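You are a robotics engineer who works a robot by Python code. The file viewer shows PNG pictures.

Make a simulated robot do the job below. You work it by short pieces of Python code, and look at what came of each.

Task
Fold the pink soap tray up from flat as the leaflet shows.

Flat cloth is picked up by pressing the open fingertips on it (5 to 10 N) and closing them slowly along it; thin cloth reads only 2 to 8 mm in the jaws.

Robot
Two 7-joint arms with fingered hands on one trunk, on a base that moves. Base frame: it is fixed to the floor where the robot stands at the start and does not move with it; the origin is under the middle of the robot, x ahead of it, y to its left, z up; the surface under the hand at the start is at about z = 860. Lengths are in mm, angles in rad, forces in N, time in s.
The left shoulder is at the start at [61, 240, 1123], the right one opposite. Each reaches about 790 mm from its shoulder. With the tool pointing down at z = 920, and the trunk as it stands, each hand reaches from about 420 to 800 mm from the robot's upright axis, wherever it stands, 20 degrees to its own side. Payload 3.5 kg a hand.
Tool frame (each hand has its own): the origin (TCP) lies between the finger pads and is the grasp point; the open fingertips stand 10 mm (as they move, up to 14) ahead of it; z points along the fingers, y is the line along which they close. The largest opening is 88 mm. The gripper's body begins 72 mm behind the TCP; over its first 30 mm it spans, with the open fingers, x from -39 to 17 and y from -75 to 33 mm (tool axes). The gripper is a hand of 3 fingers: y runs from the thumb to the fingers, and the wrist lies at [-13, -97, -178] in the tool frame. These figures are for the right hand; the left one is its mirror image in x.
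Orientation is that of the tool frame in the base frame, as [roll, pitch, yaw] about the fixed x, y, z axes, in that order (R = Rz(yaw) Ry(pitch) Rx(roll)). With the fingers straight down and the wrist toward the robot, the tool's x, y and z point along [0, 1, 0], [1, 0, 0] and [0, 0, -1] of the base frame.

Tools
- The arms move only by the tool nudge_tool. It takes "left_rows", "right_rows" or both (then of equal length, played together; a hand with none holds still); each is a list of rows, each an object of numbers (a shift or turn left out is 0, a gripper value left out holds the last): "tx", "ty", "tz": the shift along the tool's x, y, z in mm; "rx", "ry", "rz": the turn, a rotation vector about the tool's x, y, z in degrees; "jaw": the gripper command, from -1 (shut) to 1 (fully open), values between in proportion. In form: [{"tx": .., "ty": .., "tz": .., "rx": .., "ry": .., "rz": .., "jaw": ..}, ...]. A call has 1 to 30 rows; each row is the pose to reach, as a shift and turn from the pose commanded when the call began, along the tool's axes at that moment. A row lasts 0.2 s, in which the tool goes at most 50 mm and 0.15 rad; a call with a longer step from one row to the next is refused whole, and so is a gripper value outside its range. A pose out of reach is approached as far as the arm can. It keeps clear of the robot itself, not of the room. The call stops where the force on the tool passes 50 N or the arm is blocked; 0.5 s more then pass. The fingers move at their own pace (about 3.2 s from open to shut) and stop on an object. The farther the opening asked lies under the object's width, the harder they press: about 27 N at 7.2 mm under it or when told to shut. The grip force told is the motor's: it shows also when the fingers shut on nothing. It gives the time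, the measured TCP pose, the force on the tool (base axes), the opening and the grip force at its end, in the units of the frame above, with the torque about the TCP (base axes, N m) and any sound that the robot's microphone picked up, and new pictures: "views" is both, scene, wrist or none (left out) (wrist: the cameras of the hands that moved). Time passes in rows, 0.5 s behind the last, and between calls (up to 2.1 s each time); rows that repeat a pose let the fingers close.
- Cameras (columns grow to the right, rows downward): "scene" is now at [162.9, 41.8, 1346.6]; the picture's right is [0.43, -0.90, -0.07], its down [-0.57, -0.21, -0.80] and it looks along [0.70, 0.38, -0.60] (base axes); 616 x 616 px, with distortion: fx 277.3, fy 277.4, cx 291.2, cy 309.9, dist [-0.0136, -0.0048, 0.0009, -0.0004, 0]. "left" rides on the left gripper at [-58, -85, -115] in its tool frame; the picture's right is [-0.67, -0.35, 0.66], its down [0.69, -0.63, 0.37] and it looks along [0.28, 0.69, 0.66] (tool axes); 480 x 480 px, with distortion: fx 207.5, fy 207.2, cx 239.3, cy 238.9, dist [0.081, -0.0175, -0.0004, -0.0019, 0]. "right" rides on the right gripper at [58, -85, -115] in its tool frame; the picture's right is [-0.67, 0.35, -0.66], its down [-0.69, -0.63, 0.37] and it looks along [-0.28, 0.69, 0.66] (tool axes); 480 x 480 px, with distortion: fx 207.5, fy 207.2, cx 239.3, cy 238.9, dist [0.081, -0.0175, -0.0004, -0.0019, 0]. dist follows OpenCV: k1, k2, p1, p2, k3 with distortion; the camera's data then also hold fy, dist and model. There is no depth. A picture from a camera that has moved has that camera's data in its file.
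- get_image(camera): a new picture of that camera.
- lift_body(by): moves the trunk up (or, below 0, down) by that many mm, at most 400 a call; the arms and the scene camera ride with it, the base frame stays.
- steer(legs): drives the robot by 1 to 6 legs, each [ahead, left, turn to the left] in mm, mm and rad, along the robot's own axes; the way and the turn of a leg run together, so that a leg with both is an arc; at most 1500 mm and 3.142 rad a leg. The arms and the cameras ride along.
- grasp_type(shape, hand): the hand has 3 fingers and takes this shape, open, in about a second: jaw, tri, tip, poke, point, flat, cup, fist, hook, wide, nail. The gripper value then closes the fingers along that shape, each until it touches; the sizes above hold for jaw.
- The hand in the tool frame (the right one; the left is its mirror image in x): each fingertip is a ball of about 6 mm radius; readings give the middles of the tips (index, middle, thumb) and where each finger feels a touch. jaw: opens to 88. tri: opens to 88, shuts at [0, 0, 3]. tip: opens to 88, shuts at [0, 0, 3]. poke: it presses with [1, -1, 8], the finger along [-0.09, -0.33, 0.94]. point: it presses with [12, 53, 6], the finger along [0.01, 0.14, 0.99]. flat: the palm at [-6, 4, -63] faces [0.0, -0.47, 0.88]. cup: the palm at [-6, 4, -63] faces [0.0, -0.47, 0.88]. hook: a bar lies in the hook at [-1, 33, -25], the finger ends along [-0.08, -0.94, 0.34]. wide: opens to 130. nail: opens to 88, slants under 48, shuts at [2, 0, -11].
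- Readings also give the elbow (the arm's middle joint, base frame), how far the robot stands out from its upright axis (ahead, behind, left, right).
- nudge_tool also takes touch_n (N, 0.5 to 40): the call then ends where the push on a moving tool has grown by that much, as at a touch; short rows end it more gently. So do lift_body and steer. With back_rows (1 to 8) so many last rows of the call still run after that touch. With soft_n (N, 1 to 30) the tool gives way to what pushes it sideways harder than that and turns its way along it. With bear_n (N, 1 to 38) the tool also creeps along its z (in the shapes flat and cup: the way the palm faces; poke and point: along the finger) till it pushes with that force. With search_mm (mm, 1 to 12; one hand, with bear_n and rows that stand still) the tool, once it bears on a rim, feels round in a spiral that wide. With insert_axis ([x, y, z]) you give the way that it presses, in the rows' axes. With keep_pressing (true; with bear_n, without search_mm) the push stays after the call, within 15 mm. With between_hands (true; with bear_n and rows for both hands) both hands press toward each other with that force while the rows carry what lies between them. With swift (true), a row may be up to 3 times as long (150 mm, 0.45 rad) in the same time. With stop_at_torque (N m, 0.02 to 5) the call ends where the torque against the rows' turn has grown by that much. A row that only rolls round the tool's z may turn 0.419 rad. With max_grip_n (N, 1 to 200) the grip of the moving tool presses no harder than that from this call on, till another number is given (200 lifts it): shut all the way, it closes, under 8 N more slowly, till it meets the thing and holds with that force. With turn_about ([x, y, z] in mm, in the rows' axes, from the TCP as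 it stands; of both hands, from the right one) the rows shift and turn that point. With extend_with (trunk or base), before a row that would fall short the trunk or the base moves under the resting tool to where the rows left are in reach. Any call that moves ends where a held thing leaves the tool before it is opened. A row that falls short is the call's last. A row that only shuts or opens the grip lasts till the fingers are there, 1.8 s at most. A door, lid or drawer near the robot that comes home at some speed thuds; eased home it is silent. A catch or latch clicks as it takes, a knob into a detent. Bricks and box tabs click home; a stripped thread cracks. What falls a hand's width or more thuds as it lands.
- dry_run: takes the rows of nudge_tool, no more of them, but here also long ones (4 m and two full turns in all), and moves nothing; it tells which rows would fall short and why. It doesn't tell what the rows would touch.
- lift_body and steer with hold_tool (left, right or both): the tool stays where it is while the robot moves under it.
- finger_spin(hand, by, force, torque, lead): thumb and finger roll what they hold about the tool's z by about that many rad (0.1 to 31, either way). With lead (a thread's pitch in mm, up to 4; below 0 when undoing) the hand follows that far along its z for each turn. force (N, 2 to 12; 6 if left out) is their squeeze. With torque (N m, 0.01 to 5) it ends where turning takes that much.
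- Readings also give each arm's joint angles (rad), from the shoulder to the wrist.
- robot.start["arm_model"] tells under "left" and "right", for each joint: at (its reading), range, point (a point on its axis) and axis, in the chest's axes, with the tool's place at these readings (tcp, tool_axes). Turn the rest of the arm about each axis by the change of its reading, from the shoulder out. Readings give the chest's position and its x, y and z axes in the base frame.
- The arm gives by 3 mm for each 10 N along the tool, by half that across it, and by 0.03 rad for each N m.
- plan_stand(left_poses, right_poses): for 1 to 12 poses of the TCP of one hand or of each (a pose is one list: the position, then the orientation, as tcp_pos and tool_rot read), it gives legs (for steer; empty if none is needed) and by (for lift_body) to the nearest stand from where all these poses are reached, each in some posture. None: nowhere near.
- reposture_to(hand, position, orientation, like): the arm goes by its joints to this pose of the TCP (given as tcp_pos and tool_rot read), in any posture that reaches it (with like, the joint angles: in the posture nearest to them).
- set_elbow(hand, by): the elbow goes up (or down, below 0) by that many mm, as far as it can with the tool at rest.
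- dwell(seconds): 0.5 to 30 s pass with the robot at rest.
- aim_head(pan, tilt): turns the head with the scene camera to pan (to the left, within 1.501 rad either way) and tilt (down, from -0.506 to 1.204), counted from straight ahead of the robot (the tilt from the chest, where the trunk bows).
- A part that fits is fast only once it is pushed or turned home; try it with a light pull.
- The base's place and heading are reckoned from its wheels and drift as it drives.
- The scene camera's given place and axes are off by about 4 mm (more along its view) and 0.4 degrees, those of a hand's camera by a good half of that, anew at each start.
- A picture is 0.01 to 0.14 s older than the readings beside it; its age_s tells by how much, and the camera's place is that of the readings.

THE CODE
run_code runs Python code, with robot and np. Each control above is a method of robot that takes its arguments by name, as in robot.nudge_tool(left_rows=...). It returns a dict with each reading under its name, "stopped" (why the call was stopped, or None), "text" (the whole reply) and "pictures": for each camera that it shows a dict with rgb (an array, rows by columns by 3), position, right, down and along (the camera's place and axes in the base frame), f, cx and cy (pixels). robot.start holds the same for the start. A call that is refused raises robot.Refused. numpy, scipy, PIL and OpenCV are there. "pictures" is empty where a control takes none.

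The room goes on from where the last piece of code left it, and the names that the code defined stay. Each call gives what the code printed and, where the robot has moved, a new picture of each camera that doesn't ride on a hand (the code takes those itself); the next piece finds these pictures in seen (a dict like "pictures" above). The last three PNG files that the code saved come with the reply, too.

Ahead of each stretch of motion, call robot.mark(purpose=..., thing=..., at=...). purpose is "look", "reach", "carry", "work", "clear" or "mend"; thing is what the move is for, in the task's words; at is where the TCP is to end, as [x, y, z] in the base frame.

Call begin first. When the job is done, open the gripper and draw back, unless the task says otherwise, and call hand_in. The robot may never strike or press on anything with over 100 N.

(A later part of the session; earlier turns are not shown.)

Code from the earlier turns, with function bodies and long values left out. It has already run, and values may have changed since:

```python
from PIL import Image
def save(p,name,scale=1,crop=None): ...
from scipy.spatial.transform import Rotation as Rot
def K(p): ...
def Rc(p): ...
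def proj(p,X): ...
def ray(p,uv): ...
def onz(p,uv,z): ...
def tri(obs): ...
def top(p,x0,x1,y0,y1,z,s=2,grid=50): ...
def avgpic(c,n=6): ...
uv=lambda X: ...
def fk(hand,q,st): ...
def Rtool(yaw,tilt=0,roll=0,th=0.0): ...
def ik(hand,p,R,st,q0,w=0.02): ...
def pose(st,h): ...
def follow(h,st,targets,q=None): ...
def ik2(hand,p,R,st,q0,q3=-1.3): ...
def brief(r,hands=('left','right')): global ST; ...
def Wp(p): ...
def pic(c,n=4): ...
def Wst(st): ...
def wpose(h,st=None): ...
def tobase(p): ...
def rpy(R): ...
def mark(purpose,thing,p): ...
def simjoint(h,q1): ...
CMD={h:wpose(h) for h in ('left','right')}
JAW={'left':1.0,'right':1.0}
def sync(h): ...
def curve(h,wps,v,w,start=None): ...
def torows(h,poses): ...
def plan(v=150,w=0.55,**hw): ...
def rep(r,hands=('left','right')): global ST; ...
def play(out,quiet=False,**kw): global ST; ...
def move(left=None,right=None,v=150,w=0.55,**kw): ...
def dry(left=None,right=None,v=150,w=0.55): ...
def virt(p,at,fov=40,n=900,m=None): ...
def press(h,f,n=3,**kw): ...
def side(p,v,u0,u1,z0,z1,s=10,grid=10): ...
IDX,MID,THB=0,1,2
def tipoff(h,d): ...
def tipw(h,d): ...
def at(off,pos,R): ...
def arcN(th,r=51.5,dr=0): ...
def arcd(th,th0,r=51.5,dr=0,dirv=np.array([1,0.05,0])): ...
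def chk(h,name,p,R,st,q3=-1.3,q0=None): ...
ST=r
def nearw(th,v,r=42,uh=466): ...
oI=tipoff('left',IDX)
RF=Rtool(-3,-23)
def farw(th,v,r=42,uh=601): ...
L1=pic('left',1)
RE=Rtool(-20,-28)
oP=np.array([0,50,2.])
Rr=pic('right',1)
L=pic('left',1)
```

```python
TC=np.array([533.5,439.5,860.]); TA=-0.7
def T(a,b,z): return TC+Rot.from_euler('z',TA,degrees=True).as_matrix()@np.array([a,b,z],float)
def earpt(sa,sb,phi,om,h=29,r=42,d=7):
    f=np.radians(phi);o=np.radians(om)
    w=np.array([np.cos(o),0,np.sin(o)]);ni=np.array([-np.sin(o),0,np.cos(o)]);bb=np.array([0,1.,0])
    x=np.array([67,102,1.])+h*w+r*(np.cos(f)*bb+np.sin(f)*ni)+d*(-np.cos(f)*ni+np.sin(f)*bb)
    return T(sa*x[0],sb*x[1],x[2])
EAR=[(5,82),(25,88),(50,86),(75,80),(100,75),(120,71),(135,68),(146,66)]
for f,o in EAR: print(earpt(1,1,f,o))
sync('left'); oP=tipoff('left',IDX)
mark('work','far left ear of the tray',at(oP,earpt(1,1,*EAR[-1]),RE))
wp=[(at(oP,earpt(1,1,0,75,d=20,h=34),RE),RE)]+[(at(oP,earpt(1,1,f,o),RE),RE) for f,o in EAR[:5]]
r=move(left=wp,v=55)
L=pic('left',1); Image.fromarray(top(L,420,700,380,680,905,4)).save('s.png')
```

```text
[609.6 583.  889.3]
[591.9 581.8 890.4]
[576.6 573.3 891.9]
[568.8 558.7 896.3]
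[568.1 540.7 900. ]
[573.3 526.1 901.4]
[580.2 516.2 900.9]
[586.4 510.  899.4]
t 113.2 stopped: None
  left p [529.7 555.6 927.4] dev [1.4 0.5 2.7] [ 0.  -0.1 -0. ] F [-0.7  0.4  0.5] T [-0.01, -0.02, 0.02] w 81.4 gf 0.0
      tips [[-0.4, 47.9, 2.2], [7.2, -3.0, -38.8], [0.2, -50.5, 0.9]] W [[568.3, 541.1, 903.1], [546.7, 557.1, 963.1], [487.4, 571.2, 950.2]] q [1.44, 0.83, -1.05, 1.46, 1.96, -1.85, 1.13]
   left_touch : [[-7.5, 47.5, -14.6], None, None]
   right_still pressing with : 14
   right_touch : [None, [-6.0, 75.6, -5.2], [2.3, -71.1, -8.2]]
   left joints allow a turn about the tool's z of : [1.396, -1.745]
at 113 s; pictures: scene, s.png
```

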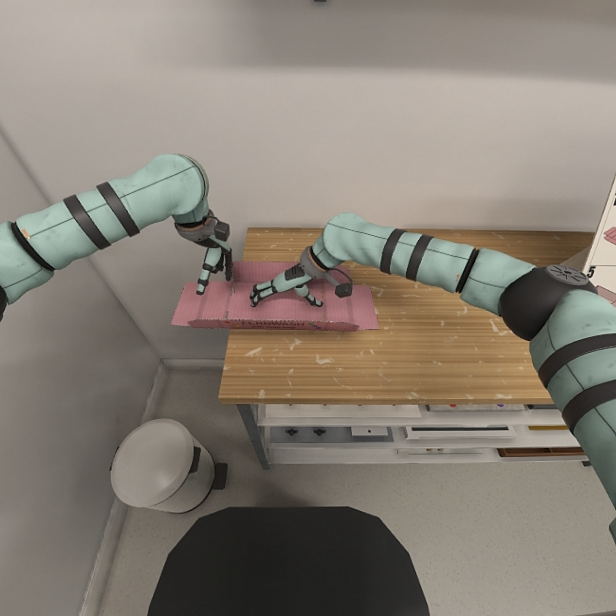

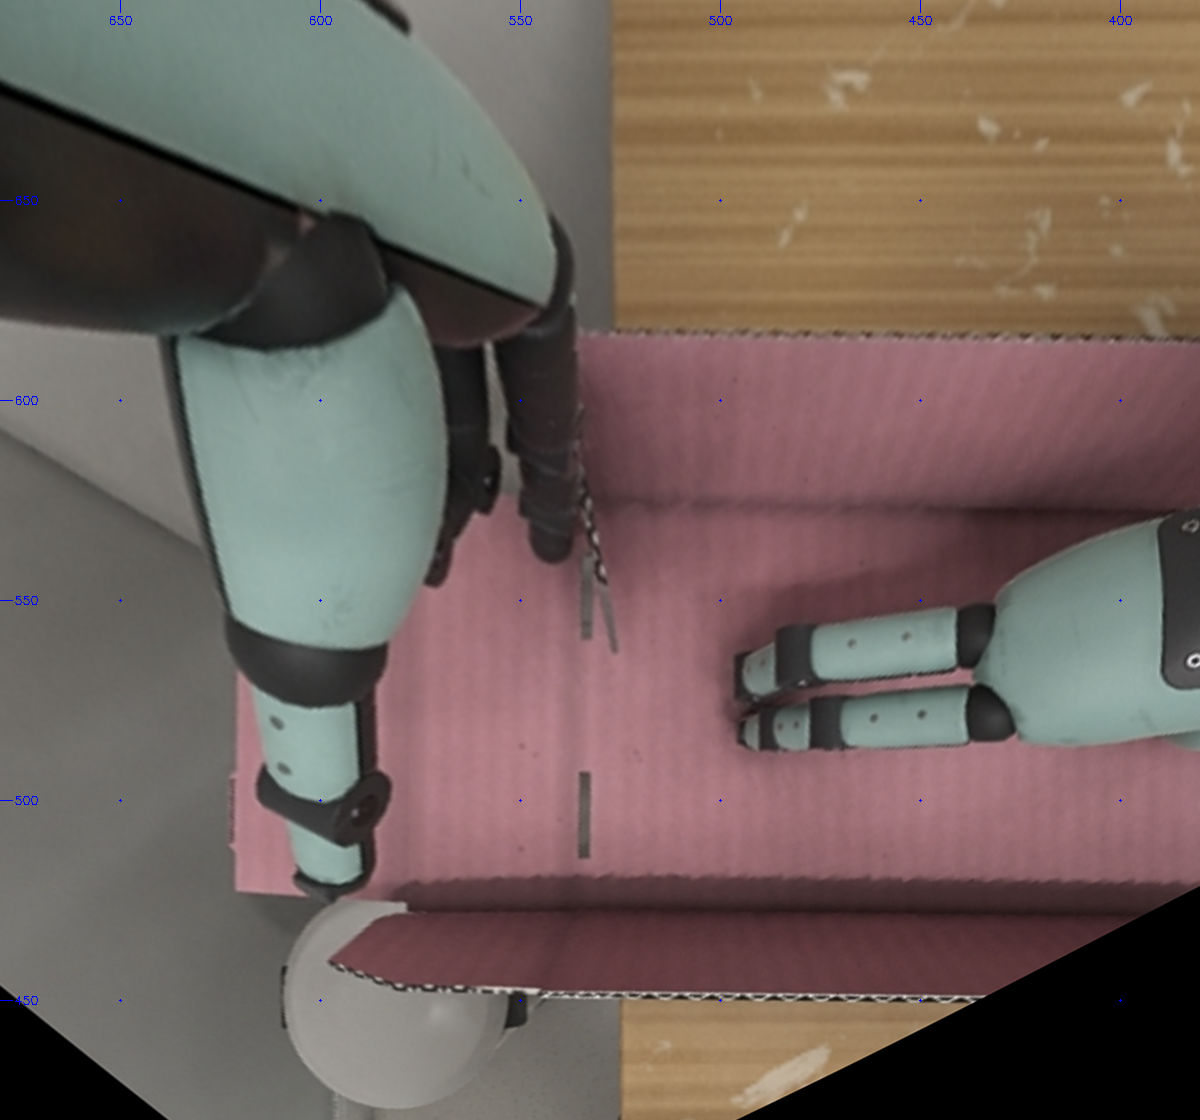

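```python
sync('left')
r=move(left=[(at(oP,earpt(1,1,f,o),RE),RE) for f,o in [(120,72),(135,70),(150,68)]],v=45)
L=pic('left',1); Image.fromarray(top(L,420,700,380,680,905,4)).save('s.png')
S=pic('scene',1); save(virt(S,[540,520,880],22),'r.png')
```

```text
t 116.4 stopped: None
  left p [546.3 521.4 921.6] dev [-1.  -1.1 -1.1] [-0. -0.  0.] F [0.  0.  0.2] T [0.01, -0.01, -0.03] w 79.9 gf 0.1
      tips [[0.6, 42.1, 2.6], [7.2, -3.0, -38.8], [0.2, -50.5, 0.9]] W [[580.3, 509.7, 899.5], [563.4, 522.8, 957.3], [504.1, 537.0, 944.5]] q [1.48, 0.7, -1.07, 1.31, 1.93, -1.84, 1.11]
   right_still pressing with : 14
   right_touch : [None, [-5.9, 76.1, -6.2], [1.7, -71.3, -9.4]]
   left joints allow a turn about the tool's z of : [1.222, -1.571]
at 117 s; pictures: scene, s.png, r.png
```

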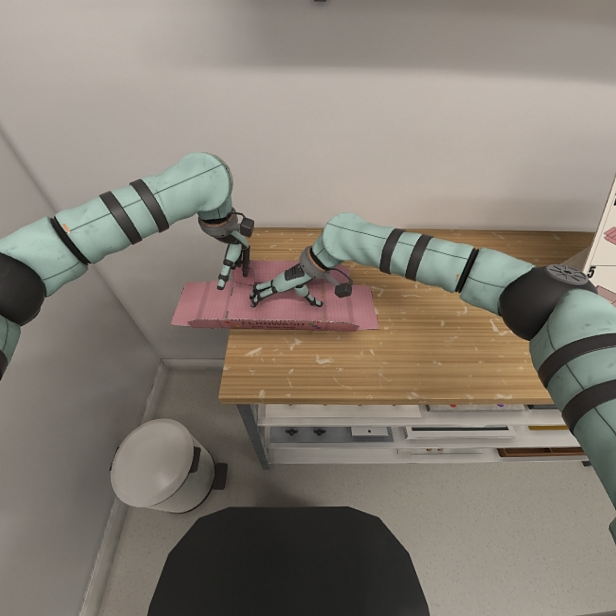

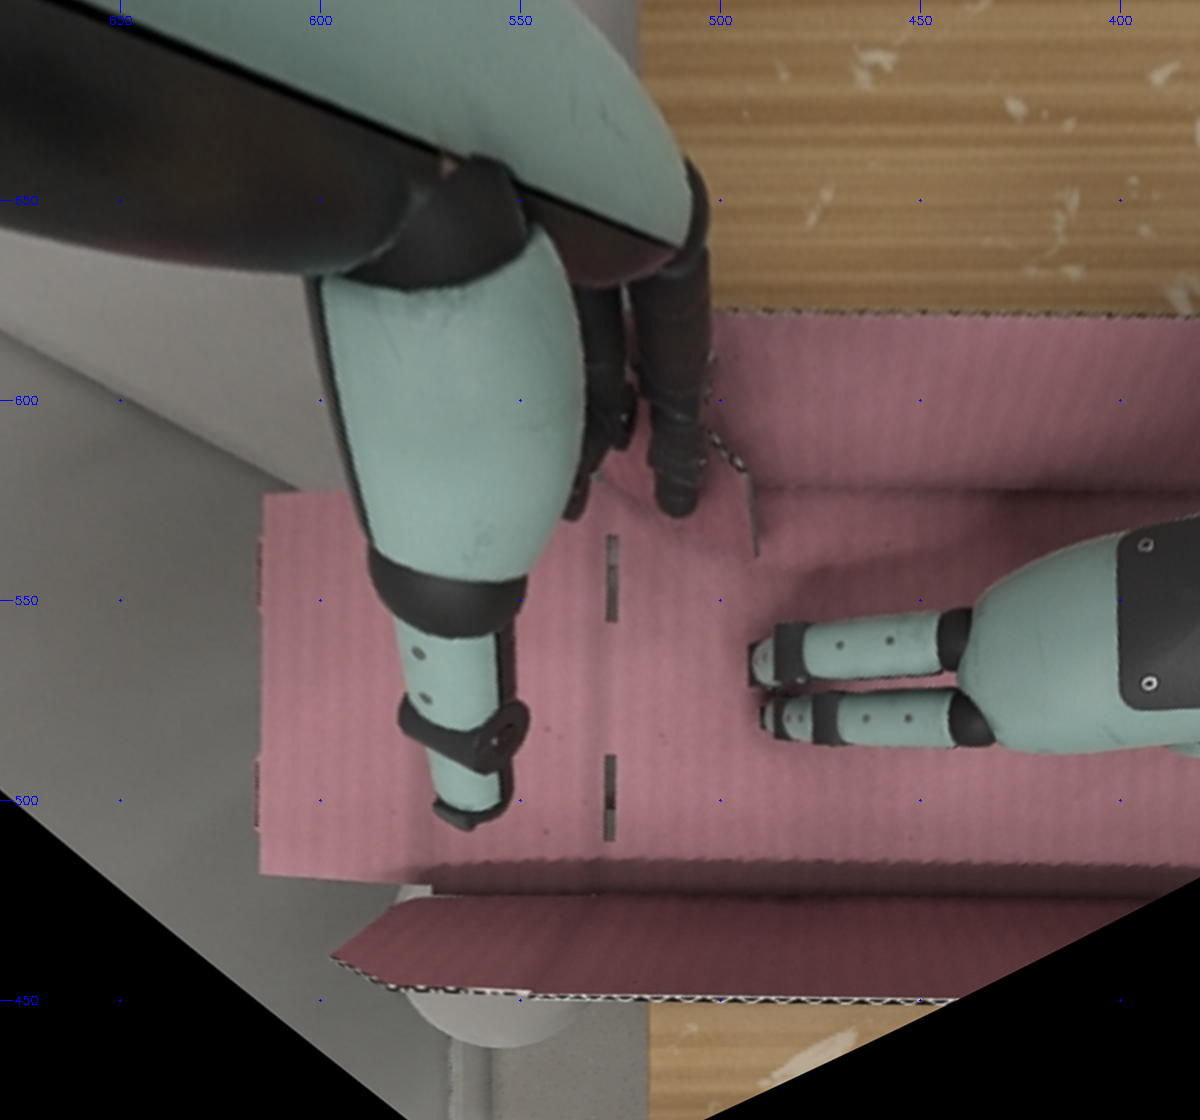

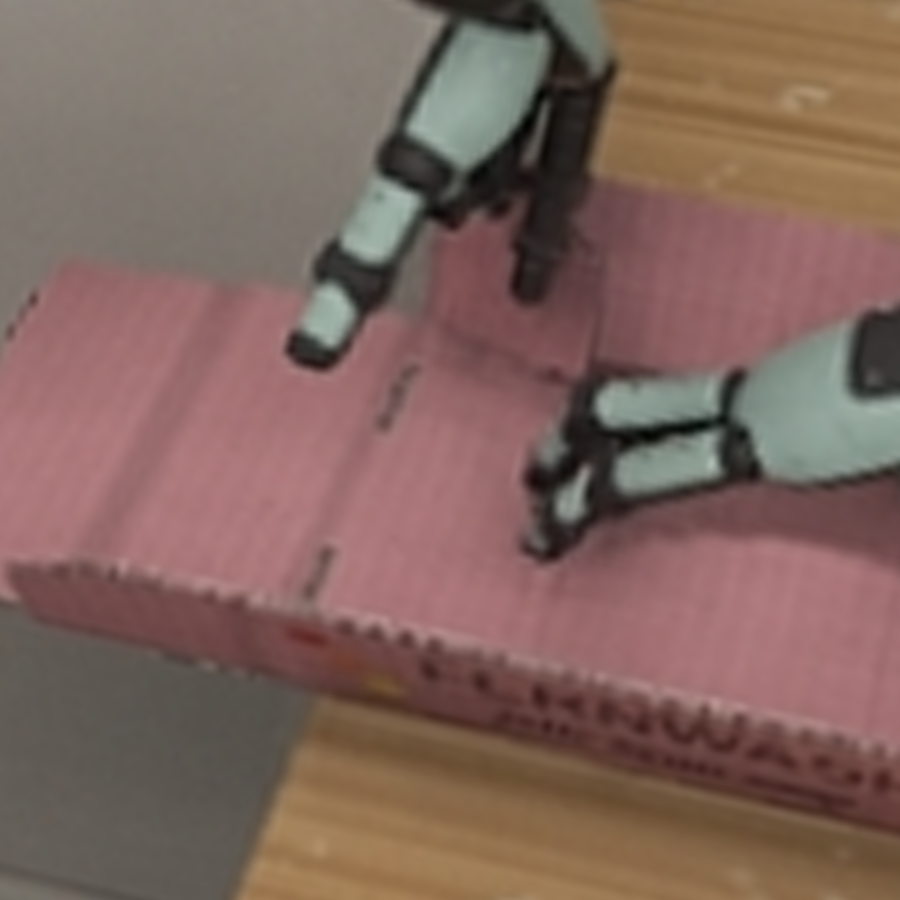

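```python
e=earpt(1,1,150,68)
r=move(left=[(at(oP,e+[12,-3,0],RE),RE)],v=35)
L=pic('left',1); Image.fromarray(top(L,420,700,380,680,905,4)).save('s.png')
mark('reach','near left ear of the tray',at(oP,earpt(-1,1,0,75,d=20,h=34),RE))
n0=earpt(-1,1,0,75,d=22,h=34)
r=move(left=[(at(oP,x,RE),RE) for x in (e+[-10,18,14],e+[-22,48,34],[n0[0]+12,n0[1],930],[n0[0],n0[1],915])],v=110)
L=pic('left',1); Image.fromarray(top(L,420,700,380,680,905,4)).save('l.png')
S=pic('scene',1); save(virt(S,[540,520,880],22),'r.png')
```

```text
t 117.9 stopped: None
  left p [558.5 518.8 921.2] dev [-0.8 -0.7 -1.5] [-0. -0.  0.] F [ 0.   0.  -0.7] T [0.01, 0.02, 0.02] w 79.7 gf 0.0
      tips [[0.1, 48.9, 0.8], [7.2, -3.0, -38.8], [0.2, -50.5, 0.9]] W [[598.8, 504.2, 897.5], [575.6, 520.2, 956.9], [516.3, 534.3, 944.1]] q [1.49, 0.66, -1.07, 1.24, 1.92, -1.84, 1.06]
   right_still pressing with : 14
   right_touch : [None, [-6.6, 75.2, -6.5], [1.8, -70.7, -9.0]]
   left joints allow a turn about the tool's z of : [1.047, -1.571]
t 120.5 stopped: None
  left p [397.1 599.8 937. ] dev [-1.3  0.7 -2.7] [-0.1 -0.   0. ] F [ 0.2  0.7 -0.8] T [-0.01, 0.02, 0.03] w 87.9 gf 0.1
      tips [[0.6, 49.1, 1.6], [7.2, -3.0, -38.8], [0.2, -50.5, 0.9]] W [[437.4, 585.8, 912.6], [414.2, 601.3, 972.7], [354.9, 615.4, 959.9]] q [1.32, 1.21, -1.03, 2.1, 2.03, -1.81, 1.39]
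   right_still pressing with : 14
   right_touch : [None, [-6.2, 75.3, -5.9], [1.5, -71.0, -8.5]]
   left joints allow a turn about the tool's z of : [1.396, -1.92]
at 120 s; pictures: scene, s.png, l.png, r.png
```

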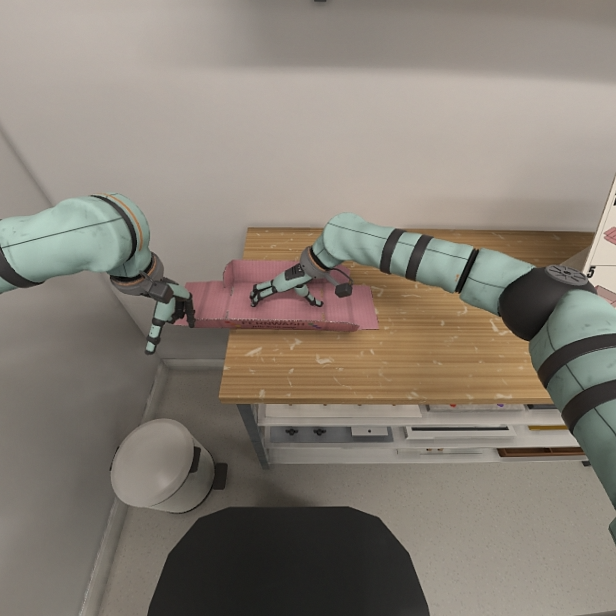

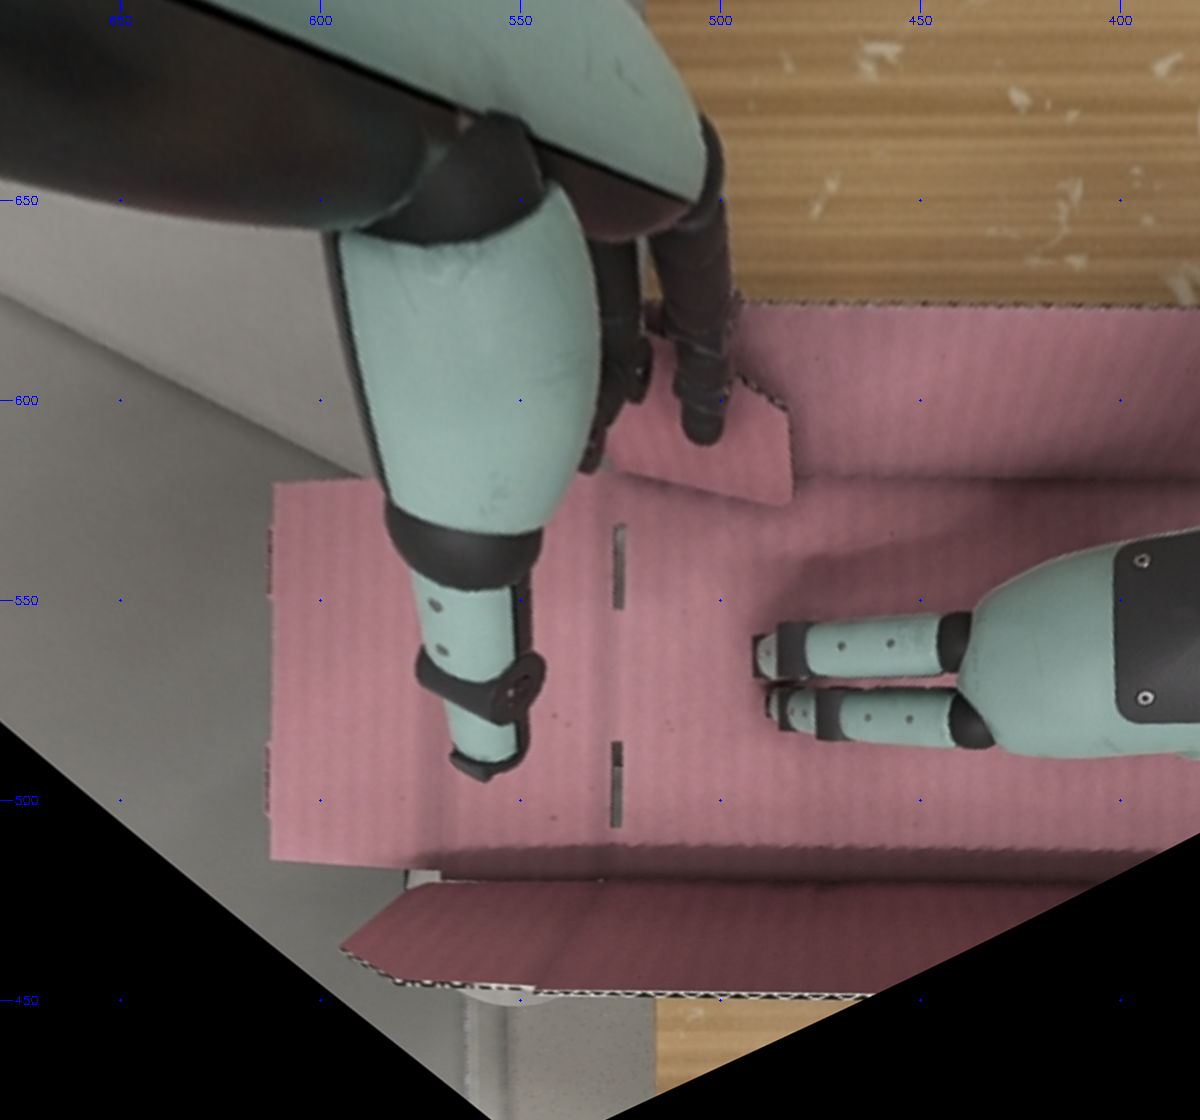

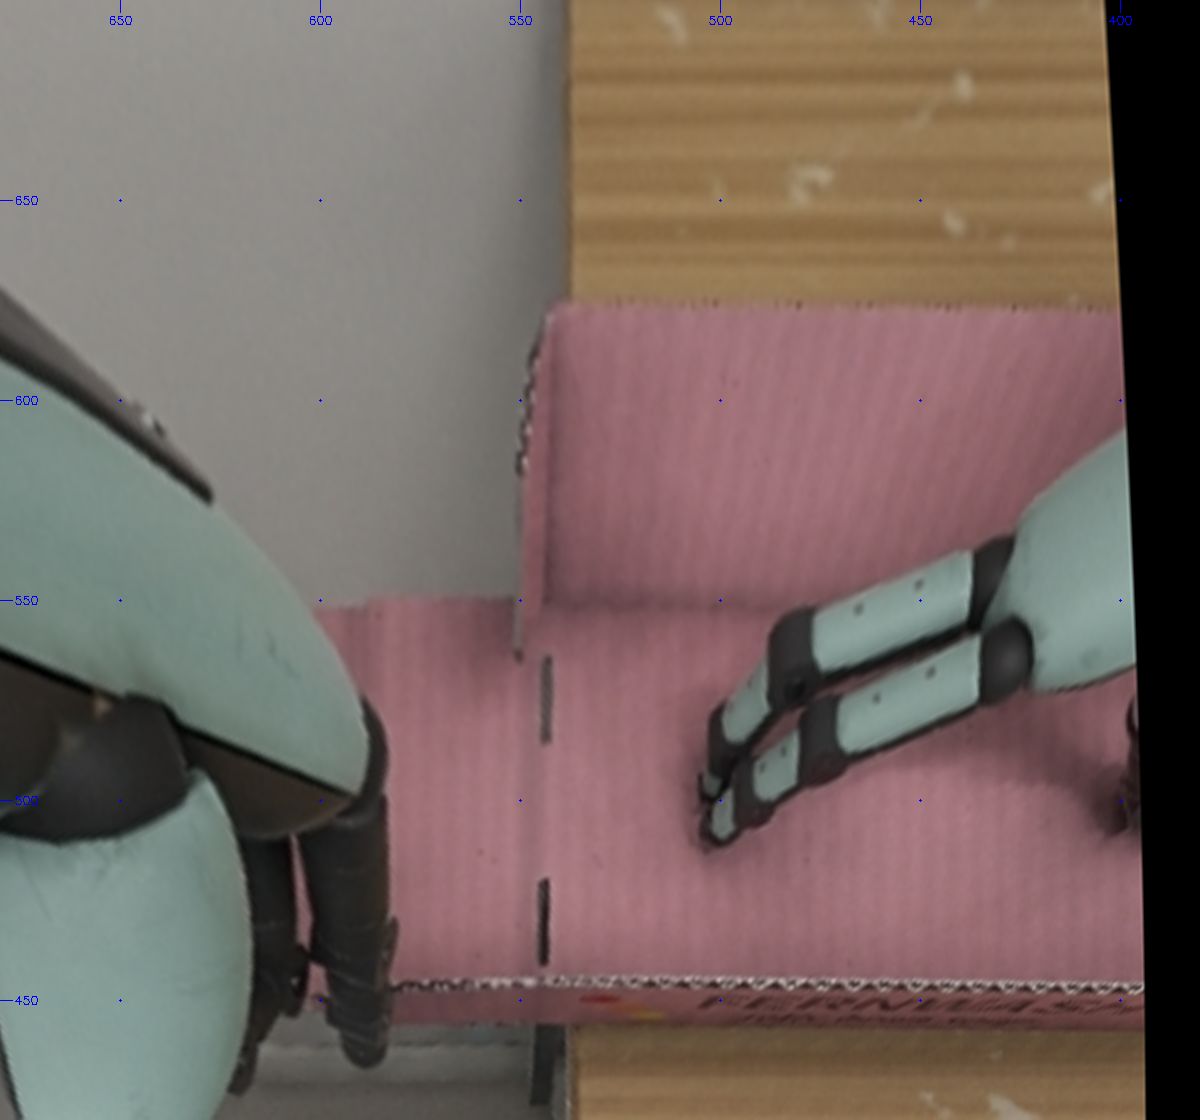

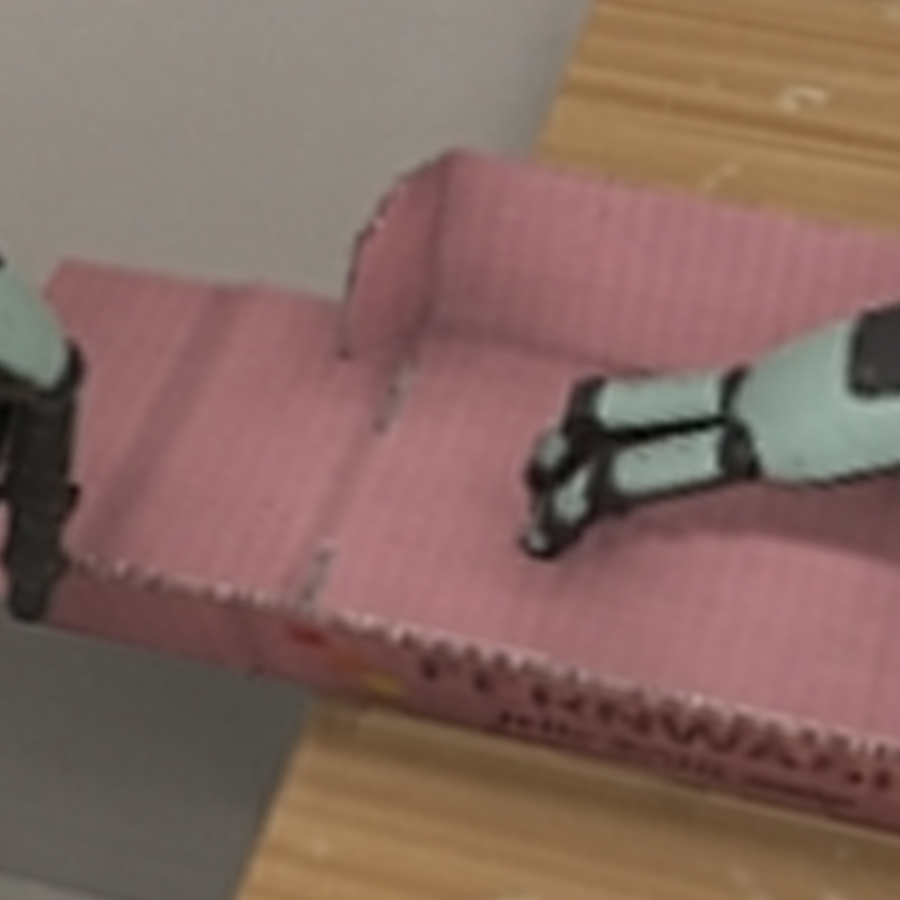

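```python
sync('left'); oP=np.array([0,49,1.8])
EAR=[(5,82),(25,86),(50,84),(75,79),(100,74),(120,71),(135,70),(150,68),(163,66)]
mark('work','near left ear of the tray',at(oP,earpt(-1,1,*EAR[-1]),RE))
wp=[(at(oP,earpt(-1,1,0,75,d=19,h=33),RE),RE)]+[(at(oP,earpt(-1,1,f,o),RE),RE) for f,o in EAR]
print(earpt(-1,1,*EAR[-1]))
r=move(left=wp,v=55)
L=pic('left',1); Image.fromarray(top(L,400,680,380,680,905,4)).save('s.png')
```

```text
[472.8 504.1 895.2]
t 123.8 stopped: None
  left p [432.6 519.4 920.1] dev [-0.3  0.8  0.3] [ 0.  -0.1 -0. ] F [-0.5  0.1  0.4] T [0.03, 0.03, 0.01] w 86.9 gf 0.0
      tips [[0.6, 49.1, 1.6], [7.2, -3.0, -38.8], [0.2, -50.5, 0.9]] W [[472.9, 505.4, 895.7], [449.7, 520.8, 955.8], [390.4, 535.0, 943.0]] q [1.43, 0.91, -1.12, 1.89, 1.96, -1.84, 1.48]
   left_touch : [[-4.0, 46.7, 5.1], None, None]
   right_still pressing with : 14
   right_touch : [None, [-6.1, 74.8, -6.2], [1.8, -70.3, -8.4]]
   left joints allow a turn about the tool's z of : [1.571, -1.745]
at 124 s; pictures: scene, s.png
```

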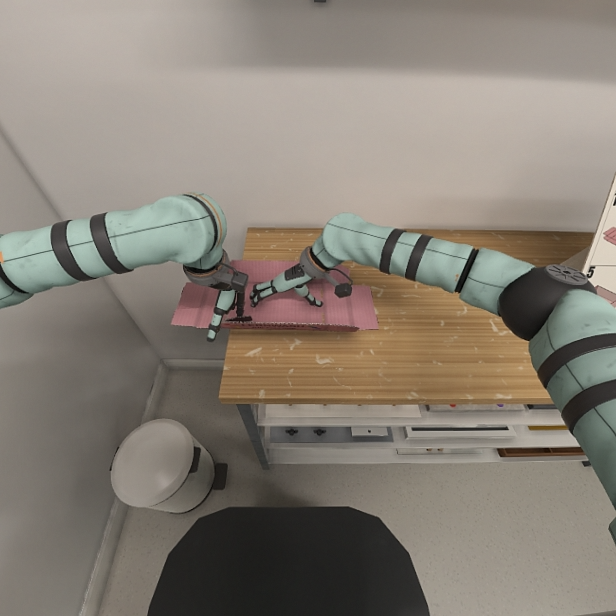

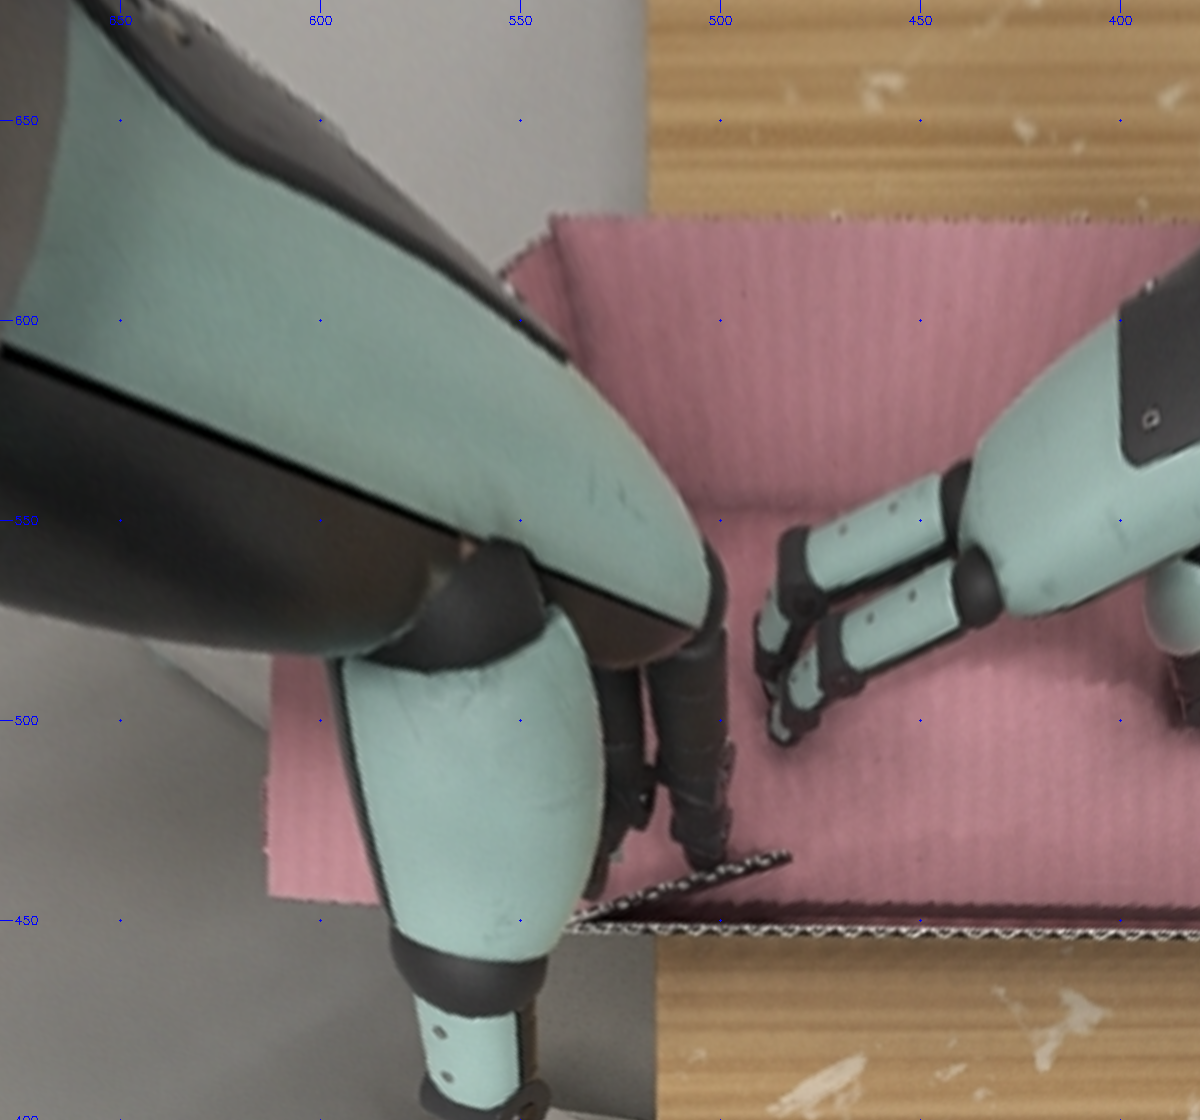

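```python
e=earpt(-1,1,*EAR[-1]); sync('left')
RLH=Rtool(-90.7,0); RER=Rtool(20,-28)
mark('reach','floor of the tray',T(-2,95,10))
r=move(left=[(at(oP,x,RE),RE) for x in (e+[18,12,14],e+[34,42,40])],v=90,quiet=True)
sync('right'); CMD['right']=(CMD['right'][0]-[0,0,4],CMD['right'][1]); p,R=CMD['right']
f0=earpt(1,-1,0,75,d=22,h=34); f0[2]=928
Lw=[(T(-2,100,78),RLH)]
Rw=[(p+[0,-3,40],R),(p+[5,-20,85],Rtool(80,-3)),(at(oP,f0,RER),RER)]
dry(left=Lw,right=Rw)
r=move(left=Lw,right=Rw,v=140)
r=robot.grasp_type(shape='jaw',hand='left'); r=robot.grasp_type(shape='nail',hand='right'); rep(r); JAW.update(left=1.0,right=1.0)
L=pic('left',1); Image.fromarray(top(L,400,680,300,680,861.5,3.5)).save('l.png')
Rr=pic('right',1); Image.fromarray(top(Rr,400,680,200,580,861.5,3.5)).save('r.png')
```

```text
14 rows: every row is in reach
left fingertips at the last pose, as now bent (base frame): [[413.0, 593.0, 936.0], [410.0, 645.0, 977.0], [393.0, 690.0, 937.0]]
right fingertips at the last pose, as now bent (base frame): [[570.0, 444.0, 929.0], [577.0, 431.0, 927.0], [467.0, 375.0, 997.0]]
t 129.2 stopped: None
  left p [533.5 537.5 936.9] dev [ 0.8 -2.1 -1.1] [ 0.   0.2 -0.1] F [ 0.7 -0.3 -0.1] T [0.07, 0.03, -0.01] w 81.3 gf 0.1
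      tips [[0.6, 49.1, 1.6], [7.2, -3.0, -38.8], [0.2, -50.5, 0.9]] W [[533.4, 488.4, 935.3], [540.8, 540.3, 975.7], [534.4, 588.0, 936.0]] q [1.18, 0.75, -0.61, 1.39, 2.2, -1.79, -0.32]
  right p [590. 281. 951.] dev [ 1.1  1.1 -1.6] [-1.1 -0.1  0.1] F [ 0.3  0.2 -0.3] T [0.01, 0.01, -0.01] w 129.7 gf 0.0
      tips [[4.7, 71.5, -12.3], [-8.8, 70.7, -11.9], [-0.5, -71.8, -13.3]] W [[653.1, 308.6, 927.8], [656.9, 295.6, 928.1], [536.5, 261.7, 996.8]] q [1.87, 0.7, -1.7, 1.07, 2.3, -1.47, 0.79]
   left joints allow a turn about the tool's z of : [0.873, -2.443]
   right joints allow a turn about the tool's z of : [1.222, -0.698]
t 131.1 stopped: None
  left p [533.5 537.5 936.9] dev [ 0.8 -2.1 -1.1] [ 0.   0.2 -0.1] F [-0.3  1.4 -0.1] T [0.01, -0.01, 0.04] w 86.1 gf 0.1
      tips [[-5.0, 49.9, 1.7], [10.3, 49.2, 3.6], [0.2, -50.5, 0.9]] W [[527.8, 487.6, 935.2], [543.1, 488.1, 933.2], [534.4, 588.0, 936.0]] q [1.18, 0.75, -0.61, 1.39, 2.2, -1.79, -0.32]
  right p [590.  280.9 951. ] dev [ 1.1  1.  -1.6] [-1.1 -0.1  0.1] F [ 0.2  0.8 -0.6] T [0.02, -0.04, 0.0] w 82.7 gf 0.1
      tips [[-0.1, 50.3, 1.8], [-7.2, -2.9, -39.1], [0.3, -51.0, 1.1]] W [[630.9, 295.3, 925.5], [607.3, 280.3, 986.9], [547.1, 265.9, 974.2]] q [1.87, 0.7, -1.7, 1.07, 2.3, -1.47, 0.79]
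at 131 s; pictures: scene, l.png, r.png
```

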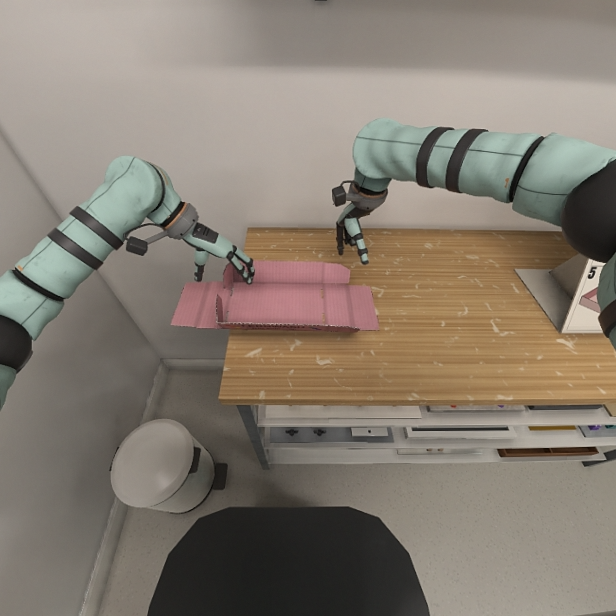

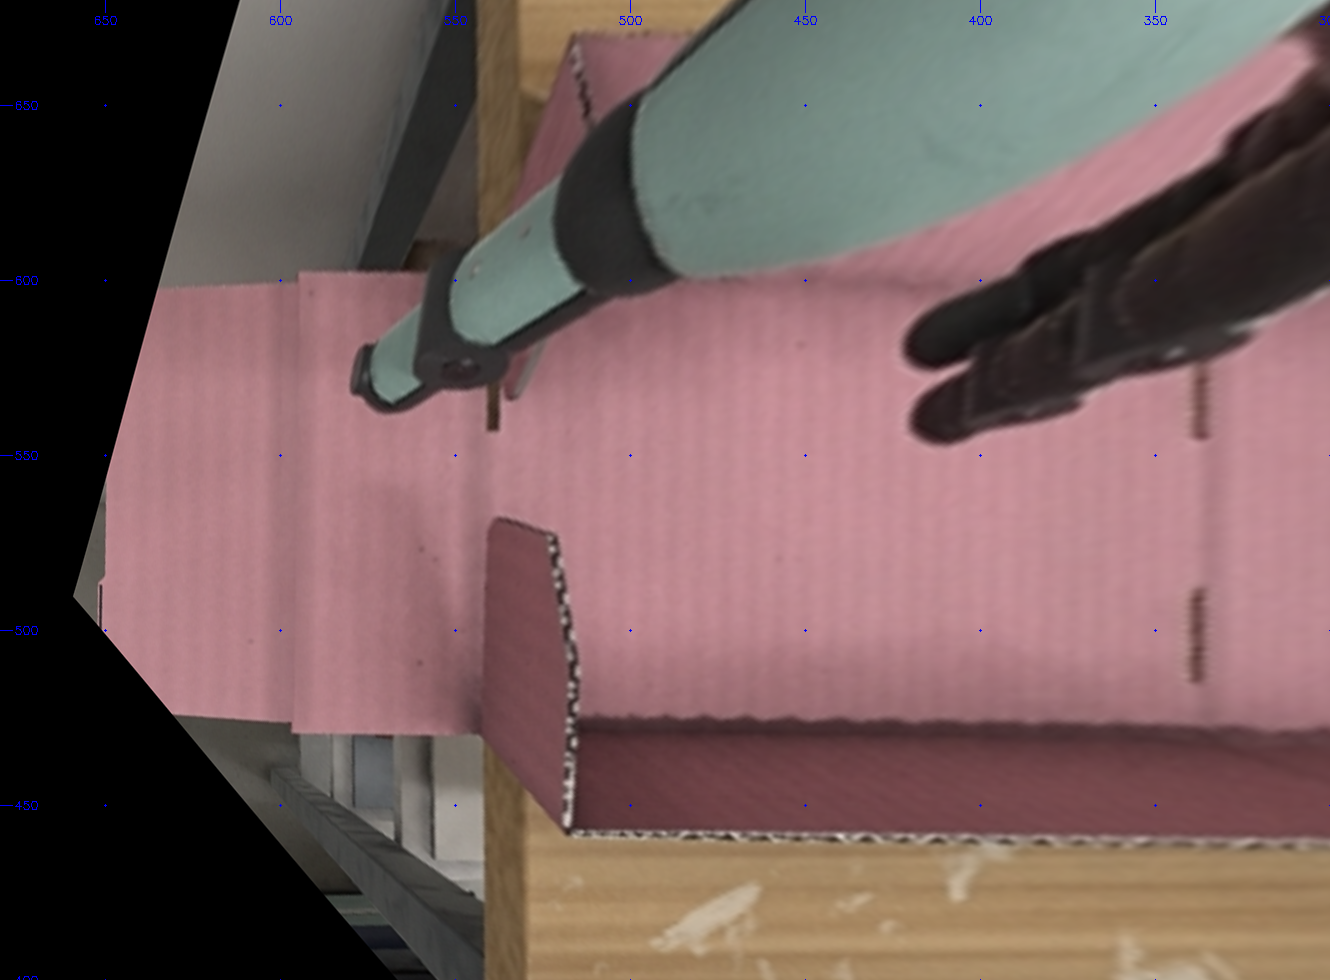

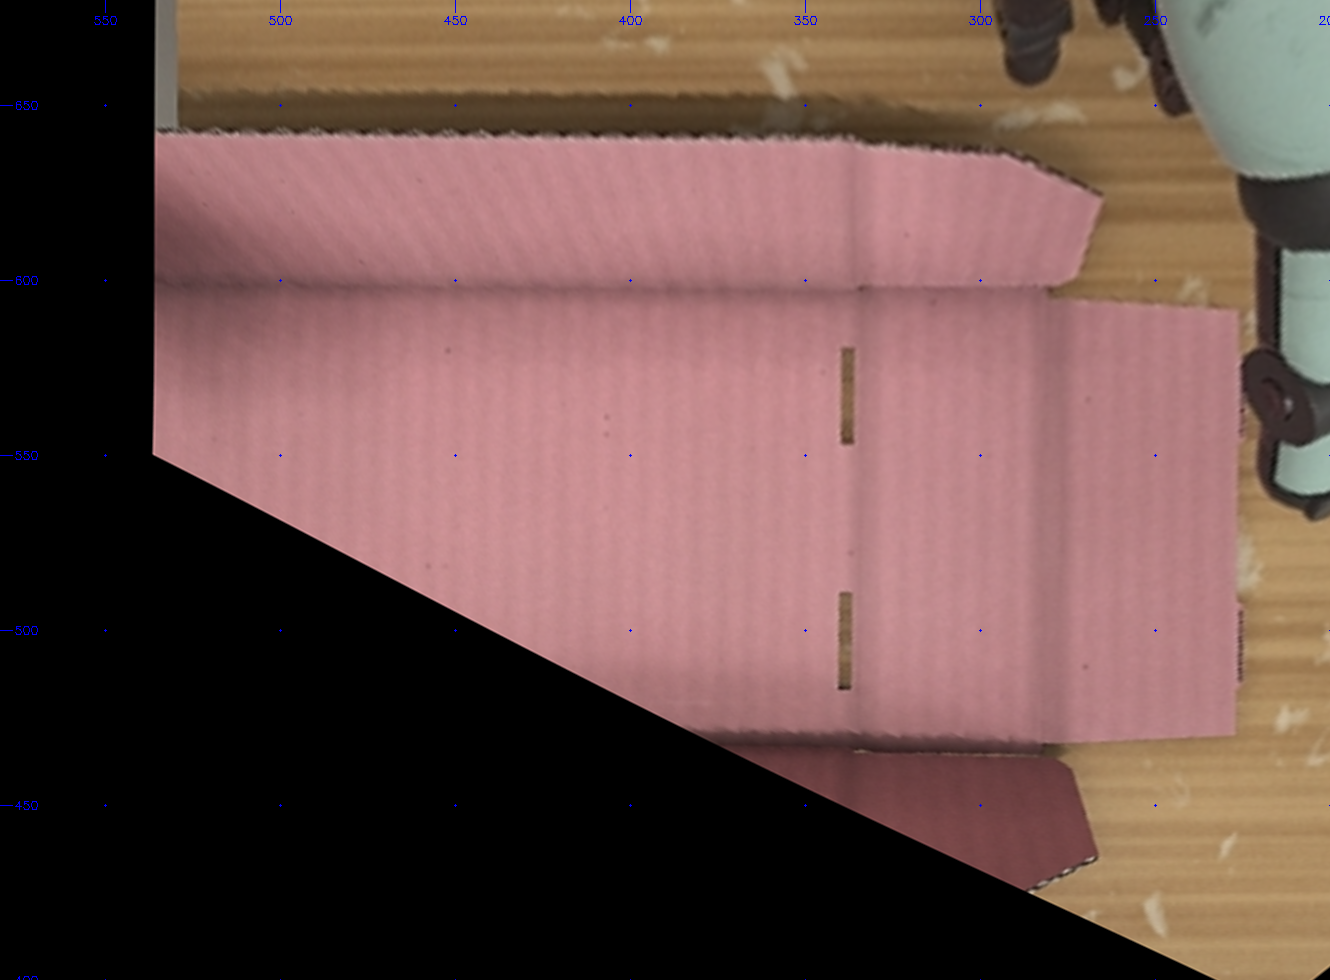

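```python
TC=np.array([533.5,438.7,860.])
sync('left');sync('right')
r=move(left=[([531,535,879],RLH)],v=80,quiet=True)
r=move(left=[([531,535,866],RLH)],v=15,touch_n=4)
mark('work','hold the floor of the tray down',CMD['left'][0])
press('left',12,2)
oP=np.array([0,49.5,1.8])
mark('work','far right ear of the tray',at(oP,earpt(1,-1,*EAR[-1]),RER))
wp=[(at(oP,earpt(1,-1,0,75,d=19,h=33),RER),RER)]+[(at(oP,earpt(1,-1,f,o),RER),RER) for f,o in EAR[:-1]]+[(at(oP,earpt(1,-1,*EAR[-1])+[4,0,0],RER),RER)]
r=move(right=wp,v=55)
Rr=pic('right',1); Image.fromarray(top(Rr,400,680,200,580,905,3.5)).save('r.png')
```

```text
t 133.9 stopped: stopped in row 5 (left hand): the force on the tool changed by as much as was asked; the commanded pose now lies on the row's line, as far along as the tool got
  left p [530.5 534.6 870.4] dev [-0.5 -0.4  4.4] [-0.3  0.1 -0. ] F [1.2 0.2 1.7] T [-0.08, -0.02, 0.02] w 86.1 gf 0.0
      tips [[-5.0, 49.9, 1.7], [9.3, 49.5, 3.0], [0.2, -50.5, 0.9]] W [[524.8, 484.7, 868.9], [539.1, 484.9, 867.6], [531.3, 585.0, 869.3]] q [1.06, 0.69, -0.61, 1.36, 2.07, -1.7, -0.44]
   left_touch : [None, [8.2, 52.9, 9.8], None]
   left joints allow a turn about the tool's z of : [1.396, -2.443]
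   stopped in row 5 (left hand) : the force on the tool changed by as much as was asked; the commanded pose now lies on the row's line, as far along as the tool got
t 134.8 stopped: None
  left p [531.9 534.2 870.8] dev [ 1.4 -0.3  0.4] [-0.7 -0.2  0.2] F [0.6 2.1 9.2] T [-0.49, -0.07, 0.08] w 85.4 gf 0.1
      tips [[-5.0, 49.9, 1.7], [9.3, 49.5, 3.0], [0.3, -50.5, 1.0]] W [[526.4, 484.4, 869.9], [540.7, 484.6, 868.6], [532.7, 584.7, 869.0]] q [1.05, 0.68, -0.6, 1.35, 2.07, -1.69, -0.45]
   left_mean force : [0.46, 1.91, 7.24]
   left_still pressing with : 12
   left_touch : [None, [8.3, 51.8, 9.0], None]
   right_mean force : [0.17, 0.12, 0.36]
   left joints allow a turn about the tool's z of : [1.745, -2.443]
t 138.7 stopped: None
  right p [557.2 360.2 920.5] dev [-0.7  0.8  0.5] [0.2 0.3 0.3] F [-0.   0.3  0.1] T [-0.01, 0.01, 0.01] w 81.8 gf 0.1
      tips [[-0.4, 50.7, 1.8], [-7.1, -3.3, -39.7], [-0.8, -50.4, 0.9]] W [[598.4, 375.2, 895.0], [574.6, 358.9, 957.0], [515.4, 343.8, 943.5]] q [1.87, 0.57, -1.72, 1.14, 2.23, -1.38, 0.95]
   left_still pressing with : 12
   left_touch : [None, [7.6, 52.6, 9.4], None]
   right_touch : [[-4.1, 56.2, 4.4], None, None]
   right joints allow a turn about the tool's z of : [1.222, -1.047]
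at 139 s; pictures: scene, r.png
```

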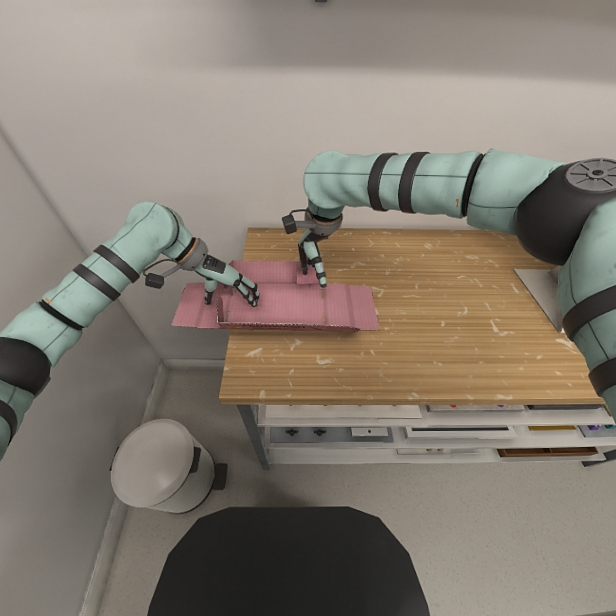

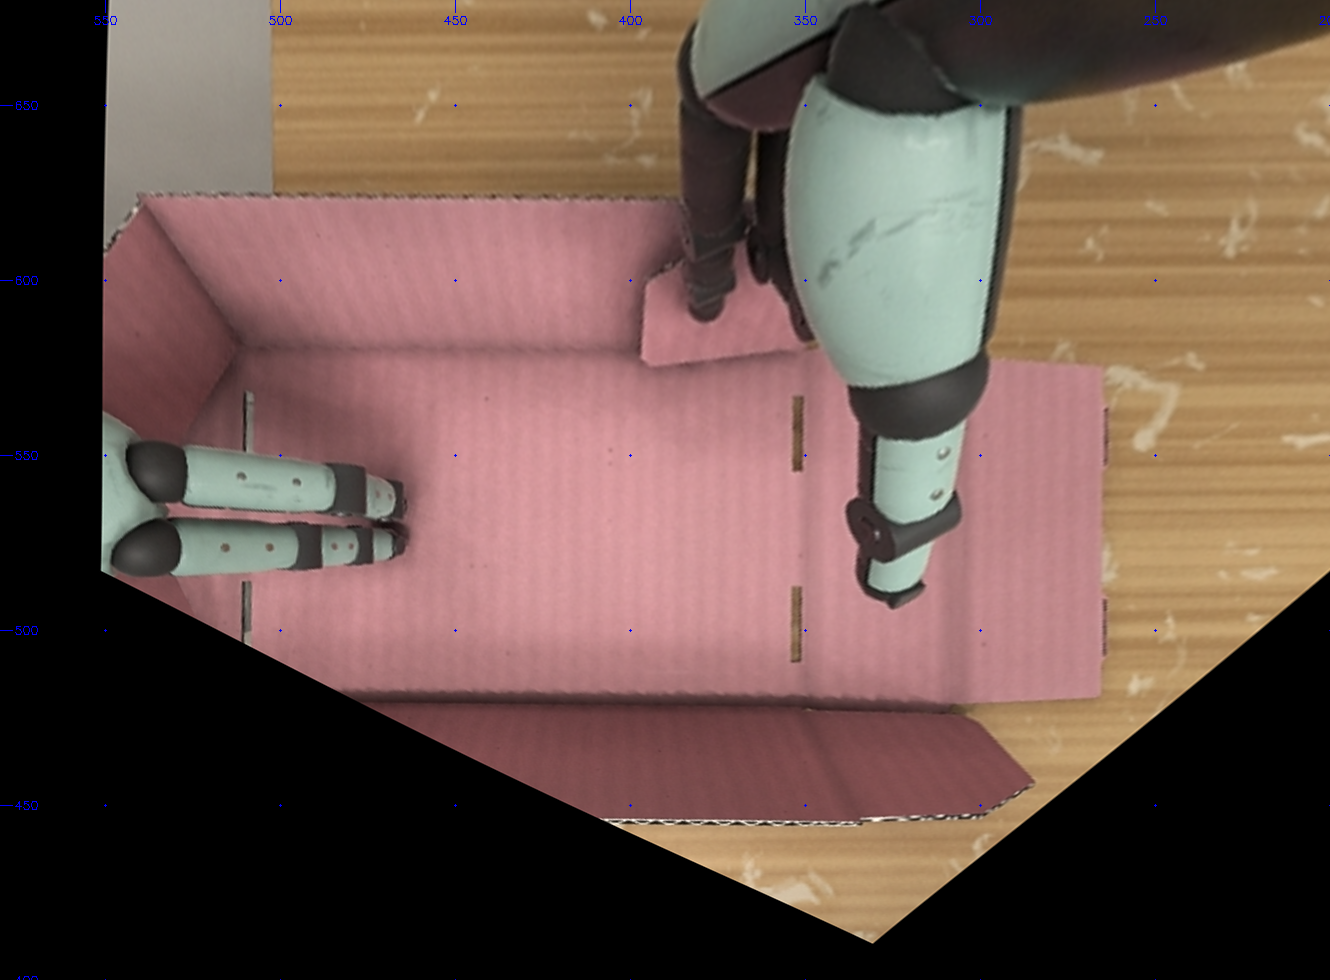

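```python
e=earpt(1,-1,*EAR[-1]); n0=earpt(-1,-1,0,74,d=22,h=34)
mark('reach','near right ear of the tray',at(oP,n0,RER))
r=move(right=[(at(oP,x,RER),RER) for x in (e+[-16,-18,16],e+[-28,-50,38],[n0[0]+14,n0[1],931],[n0[0],n0[1],916],n0)],v=110,quiet=True)
mark('work','near right ear of the tray',at(oP,earpt(-1,-1,*EAR[-1]),RER)); sync('right')
r=move(right=[(at(oP,earpt(-1,-1,f,o),RER),RER) for f,o in EAR[:-1]]+[(at(oP,earpt(-1,-1,*EAR[-1])-[3,0,0],RER),RER)],v=55)
Rr=pic('right',1); Image.fromarray(top(Rr,400,680,200,580,905,3.5)).save('r.png')
sw=Wst(ST); oT=np.array([0,-26.5,-11.5])
for yaw in (60,75,90):
    Rq=Rtool(yaw,27); chk('right','under',at(oT,T(0,-228,9),Rq),Rq,sw,q0=np.array([1.2,.9,-1.2,1.4,2.3,-1.3,-0.6]))
    chk('right','up',at(oT,T(0,-112,97),Rq),Rq,sw,q0=np.array([1.2,.9,-1.2,1.4,2.3,-1.3,-0.6]))
```

```text
t 145.7 stopped: None
  right p [427.6 361.2 921.3] dev [-0.4  0.3  1.3] [ 0.2 -0.1 -0.3] F [ 0.7  0.4 -0.6] T [0.01, 0.01, -0.05] w 81.4 gf 0.0
      tips [[0.1, 50.0, 1.7], [-7.1, -3.3, -39.7], [-0.8, -50.4, 0.9]] W [[468.4, 376.0, 896.4], [444.8, 359.7, 957.9], [385.5, 345.3, 944.1]] q [1.99, 0.78, -1.78, 1.82, 2.04, -1.24, 1.42]
   left_still pressing with : 12
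   left_touch : [None, [7.8, 53.3, 10.2], None]
   right joints allow a turn about the tool's z of : [1.222, -1.745]
right under [1.15, 1.21, -1.3, 1.64, 2.76, -0.38, -1.27] 0.0 0.0 elbow [ 251.7  -66.1 1090.5] wrist [472.5  84.7 985.2]
right up [1.4, 1.08, -1.3, 1.77, 1.72, -0.33, -0.05] 0.0 0.0 elbow [ 299.1  -22.1 1122.2] wrist [ 473.9  200.7 1073.2]
right under [1.1, 1.11, -1.15, 1.45, 2.81, -0.82, -1.25] 0.0 0.0 elbow [ 261.8  -51.7 1066.9] wrist [507.   74.  985.4]
right up [1.42, 1.03, -1.3, 1.6, 2.56, -0.57, -0.87] 0.0 0.0 elbow [ 307.9  -10.4 1120. ] wrist [ 508.5  189.9 1073.2]
right under [1.06, 0.97, -0.96, 1.23, 2.81, -1.29, -1.16] 0.0 0.1 elbow [ 278.   -24.5 1039. ] wrist [543.1  72.7 985.5]
right up [1.4, 0.93, -1.23, 1.4, 2.81, -0.98, -1.03] 0.0 0.0 elbow [ 320.9   11.1 1106.1] wrist [ 544.7  188.5 1073.3]
at 146 s; pictures: scene, r.png
```

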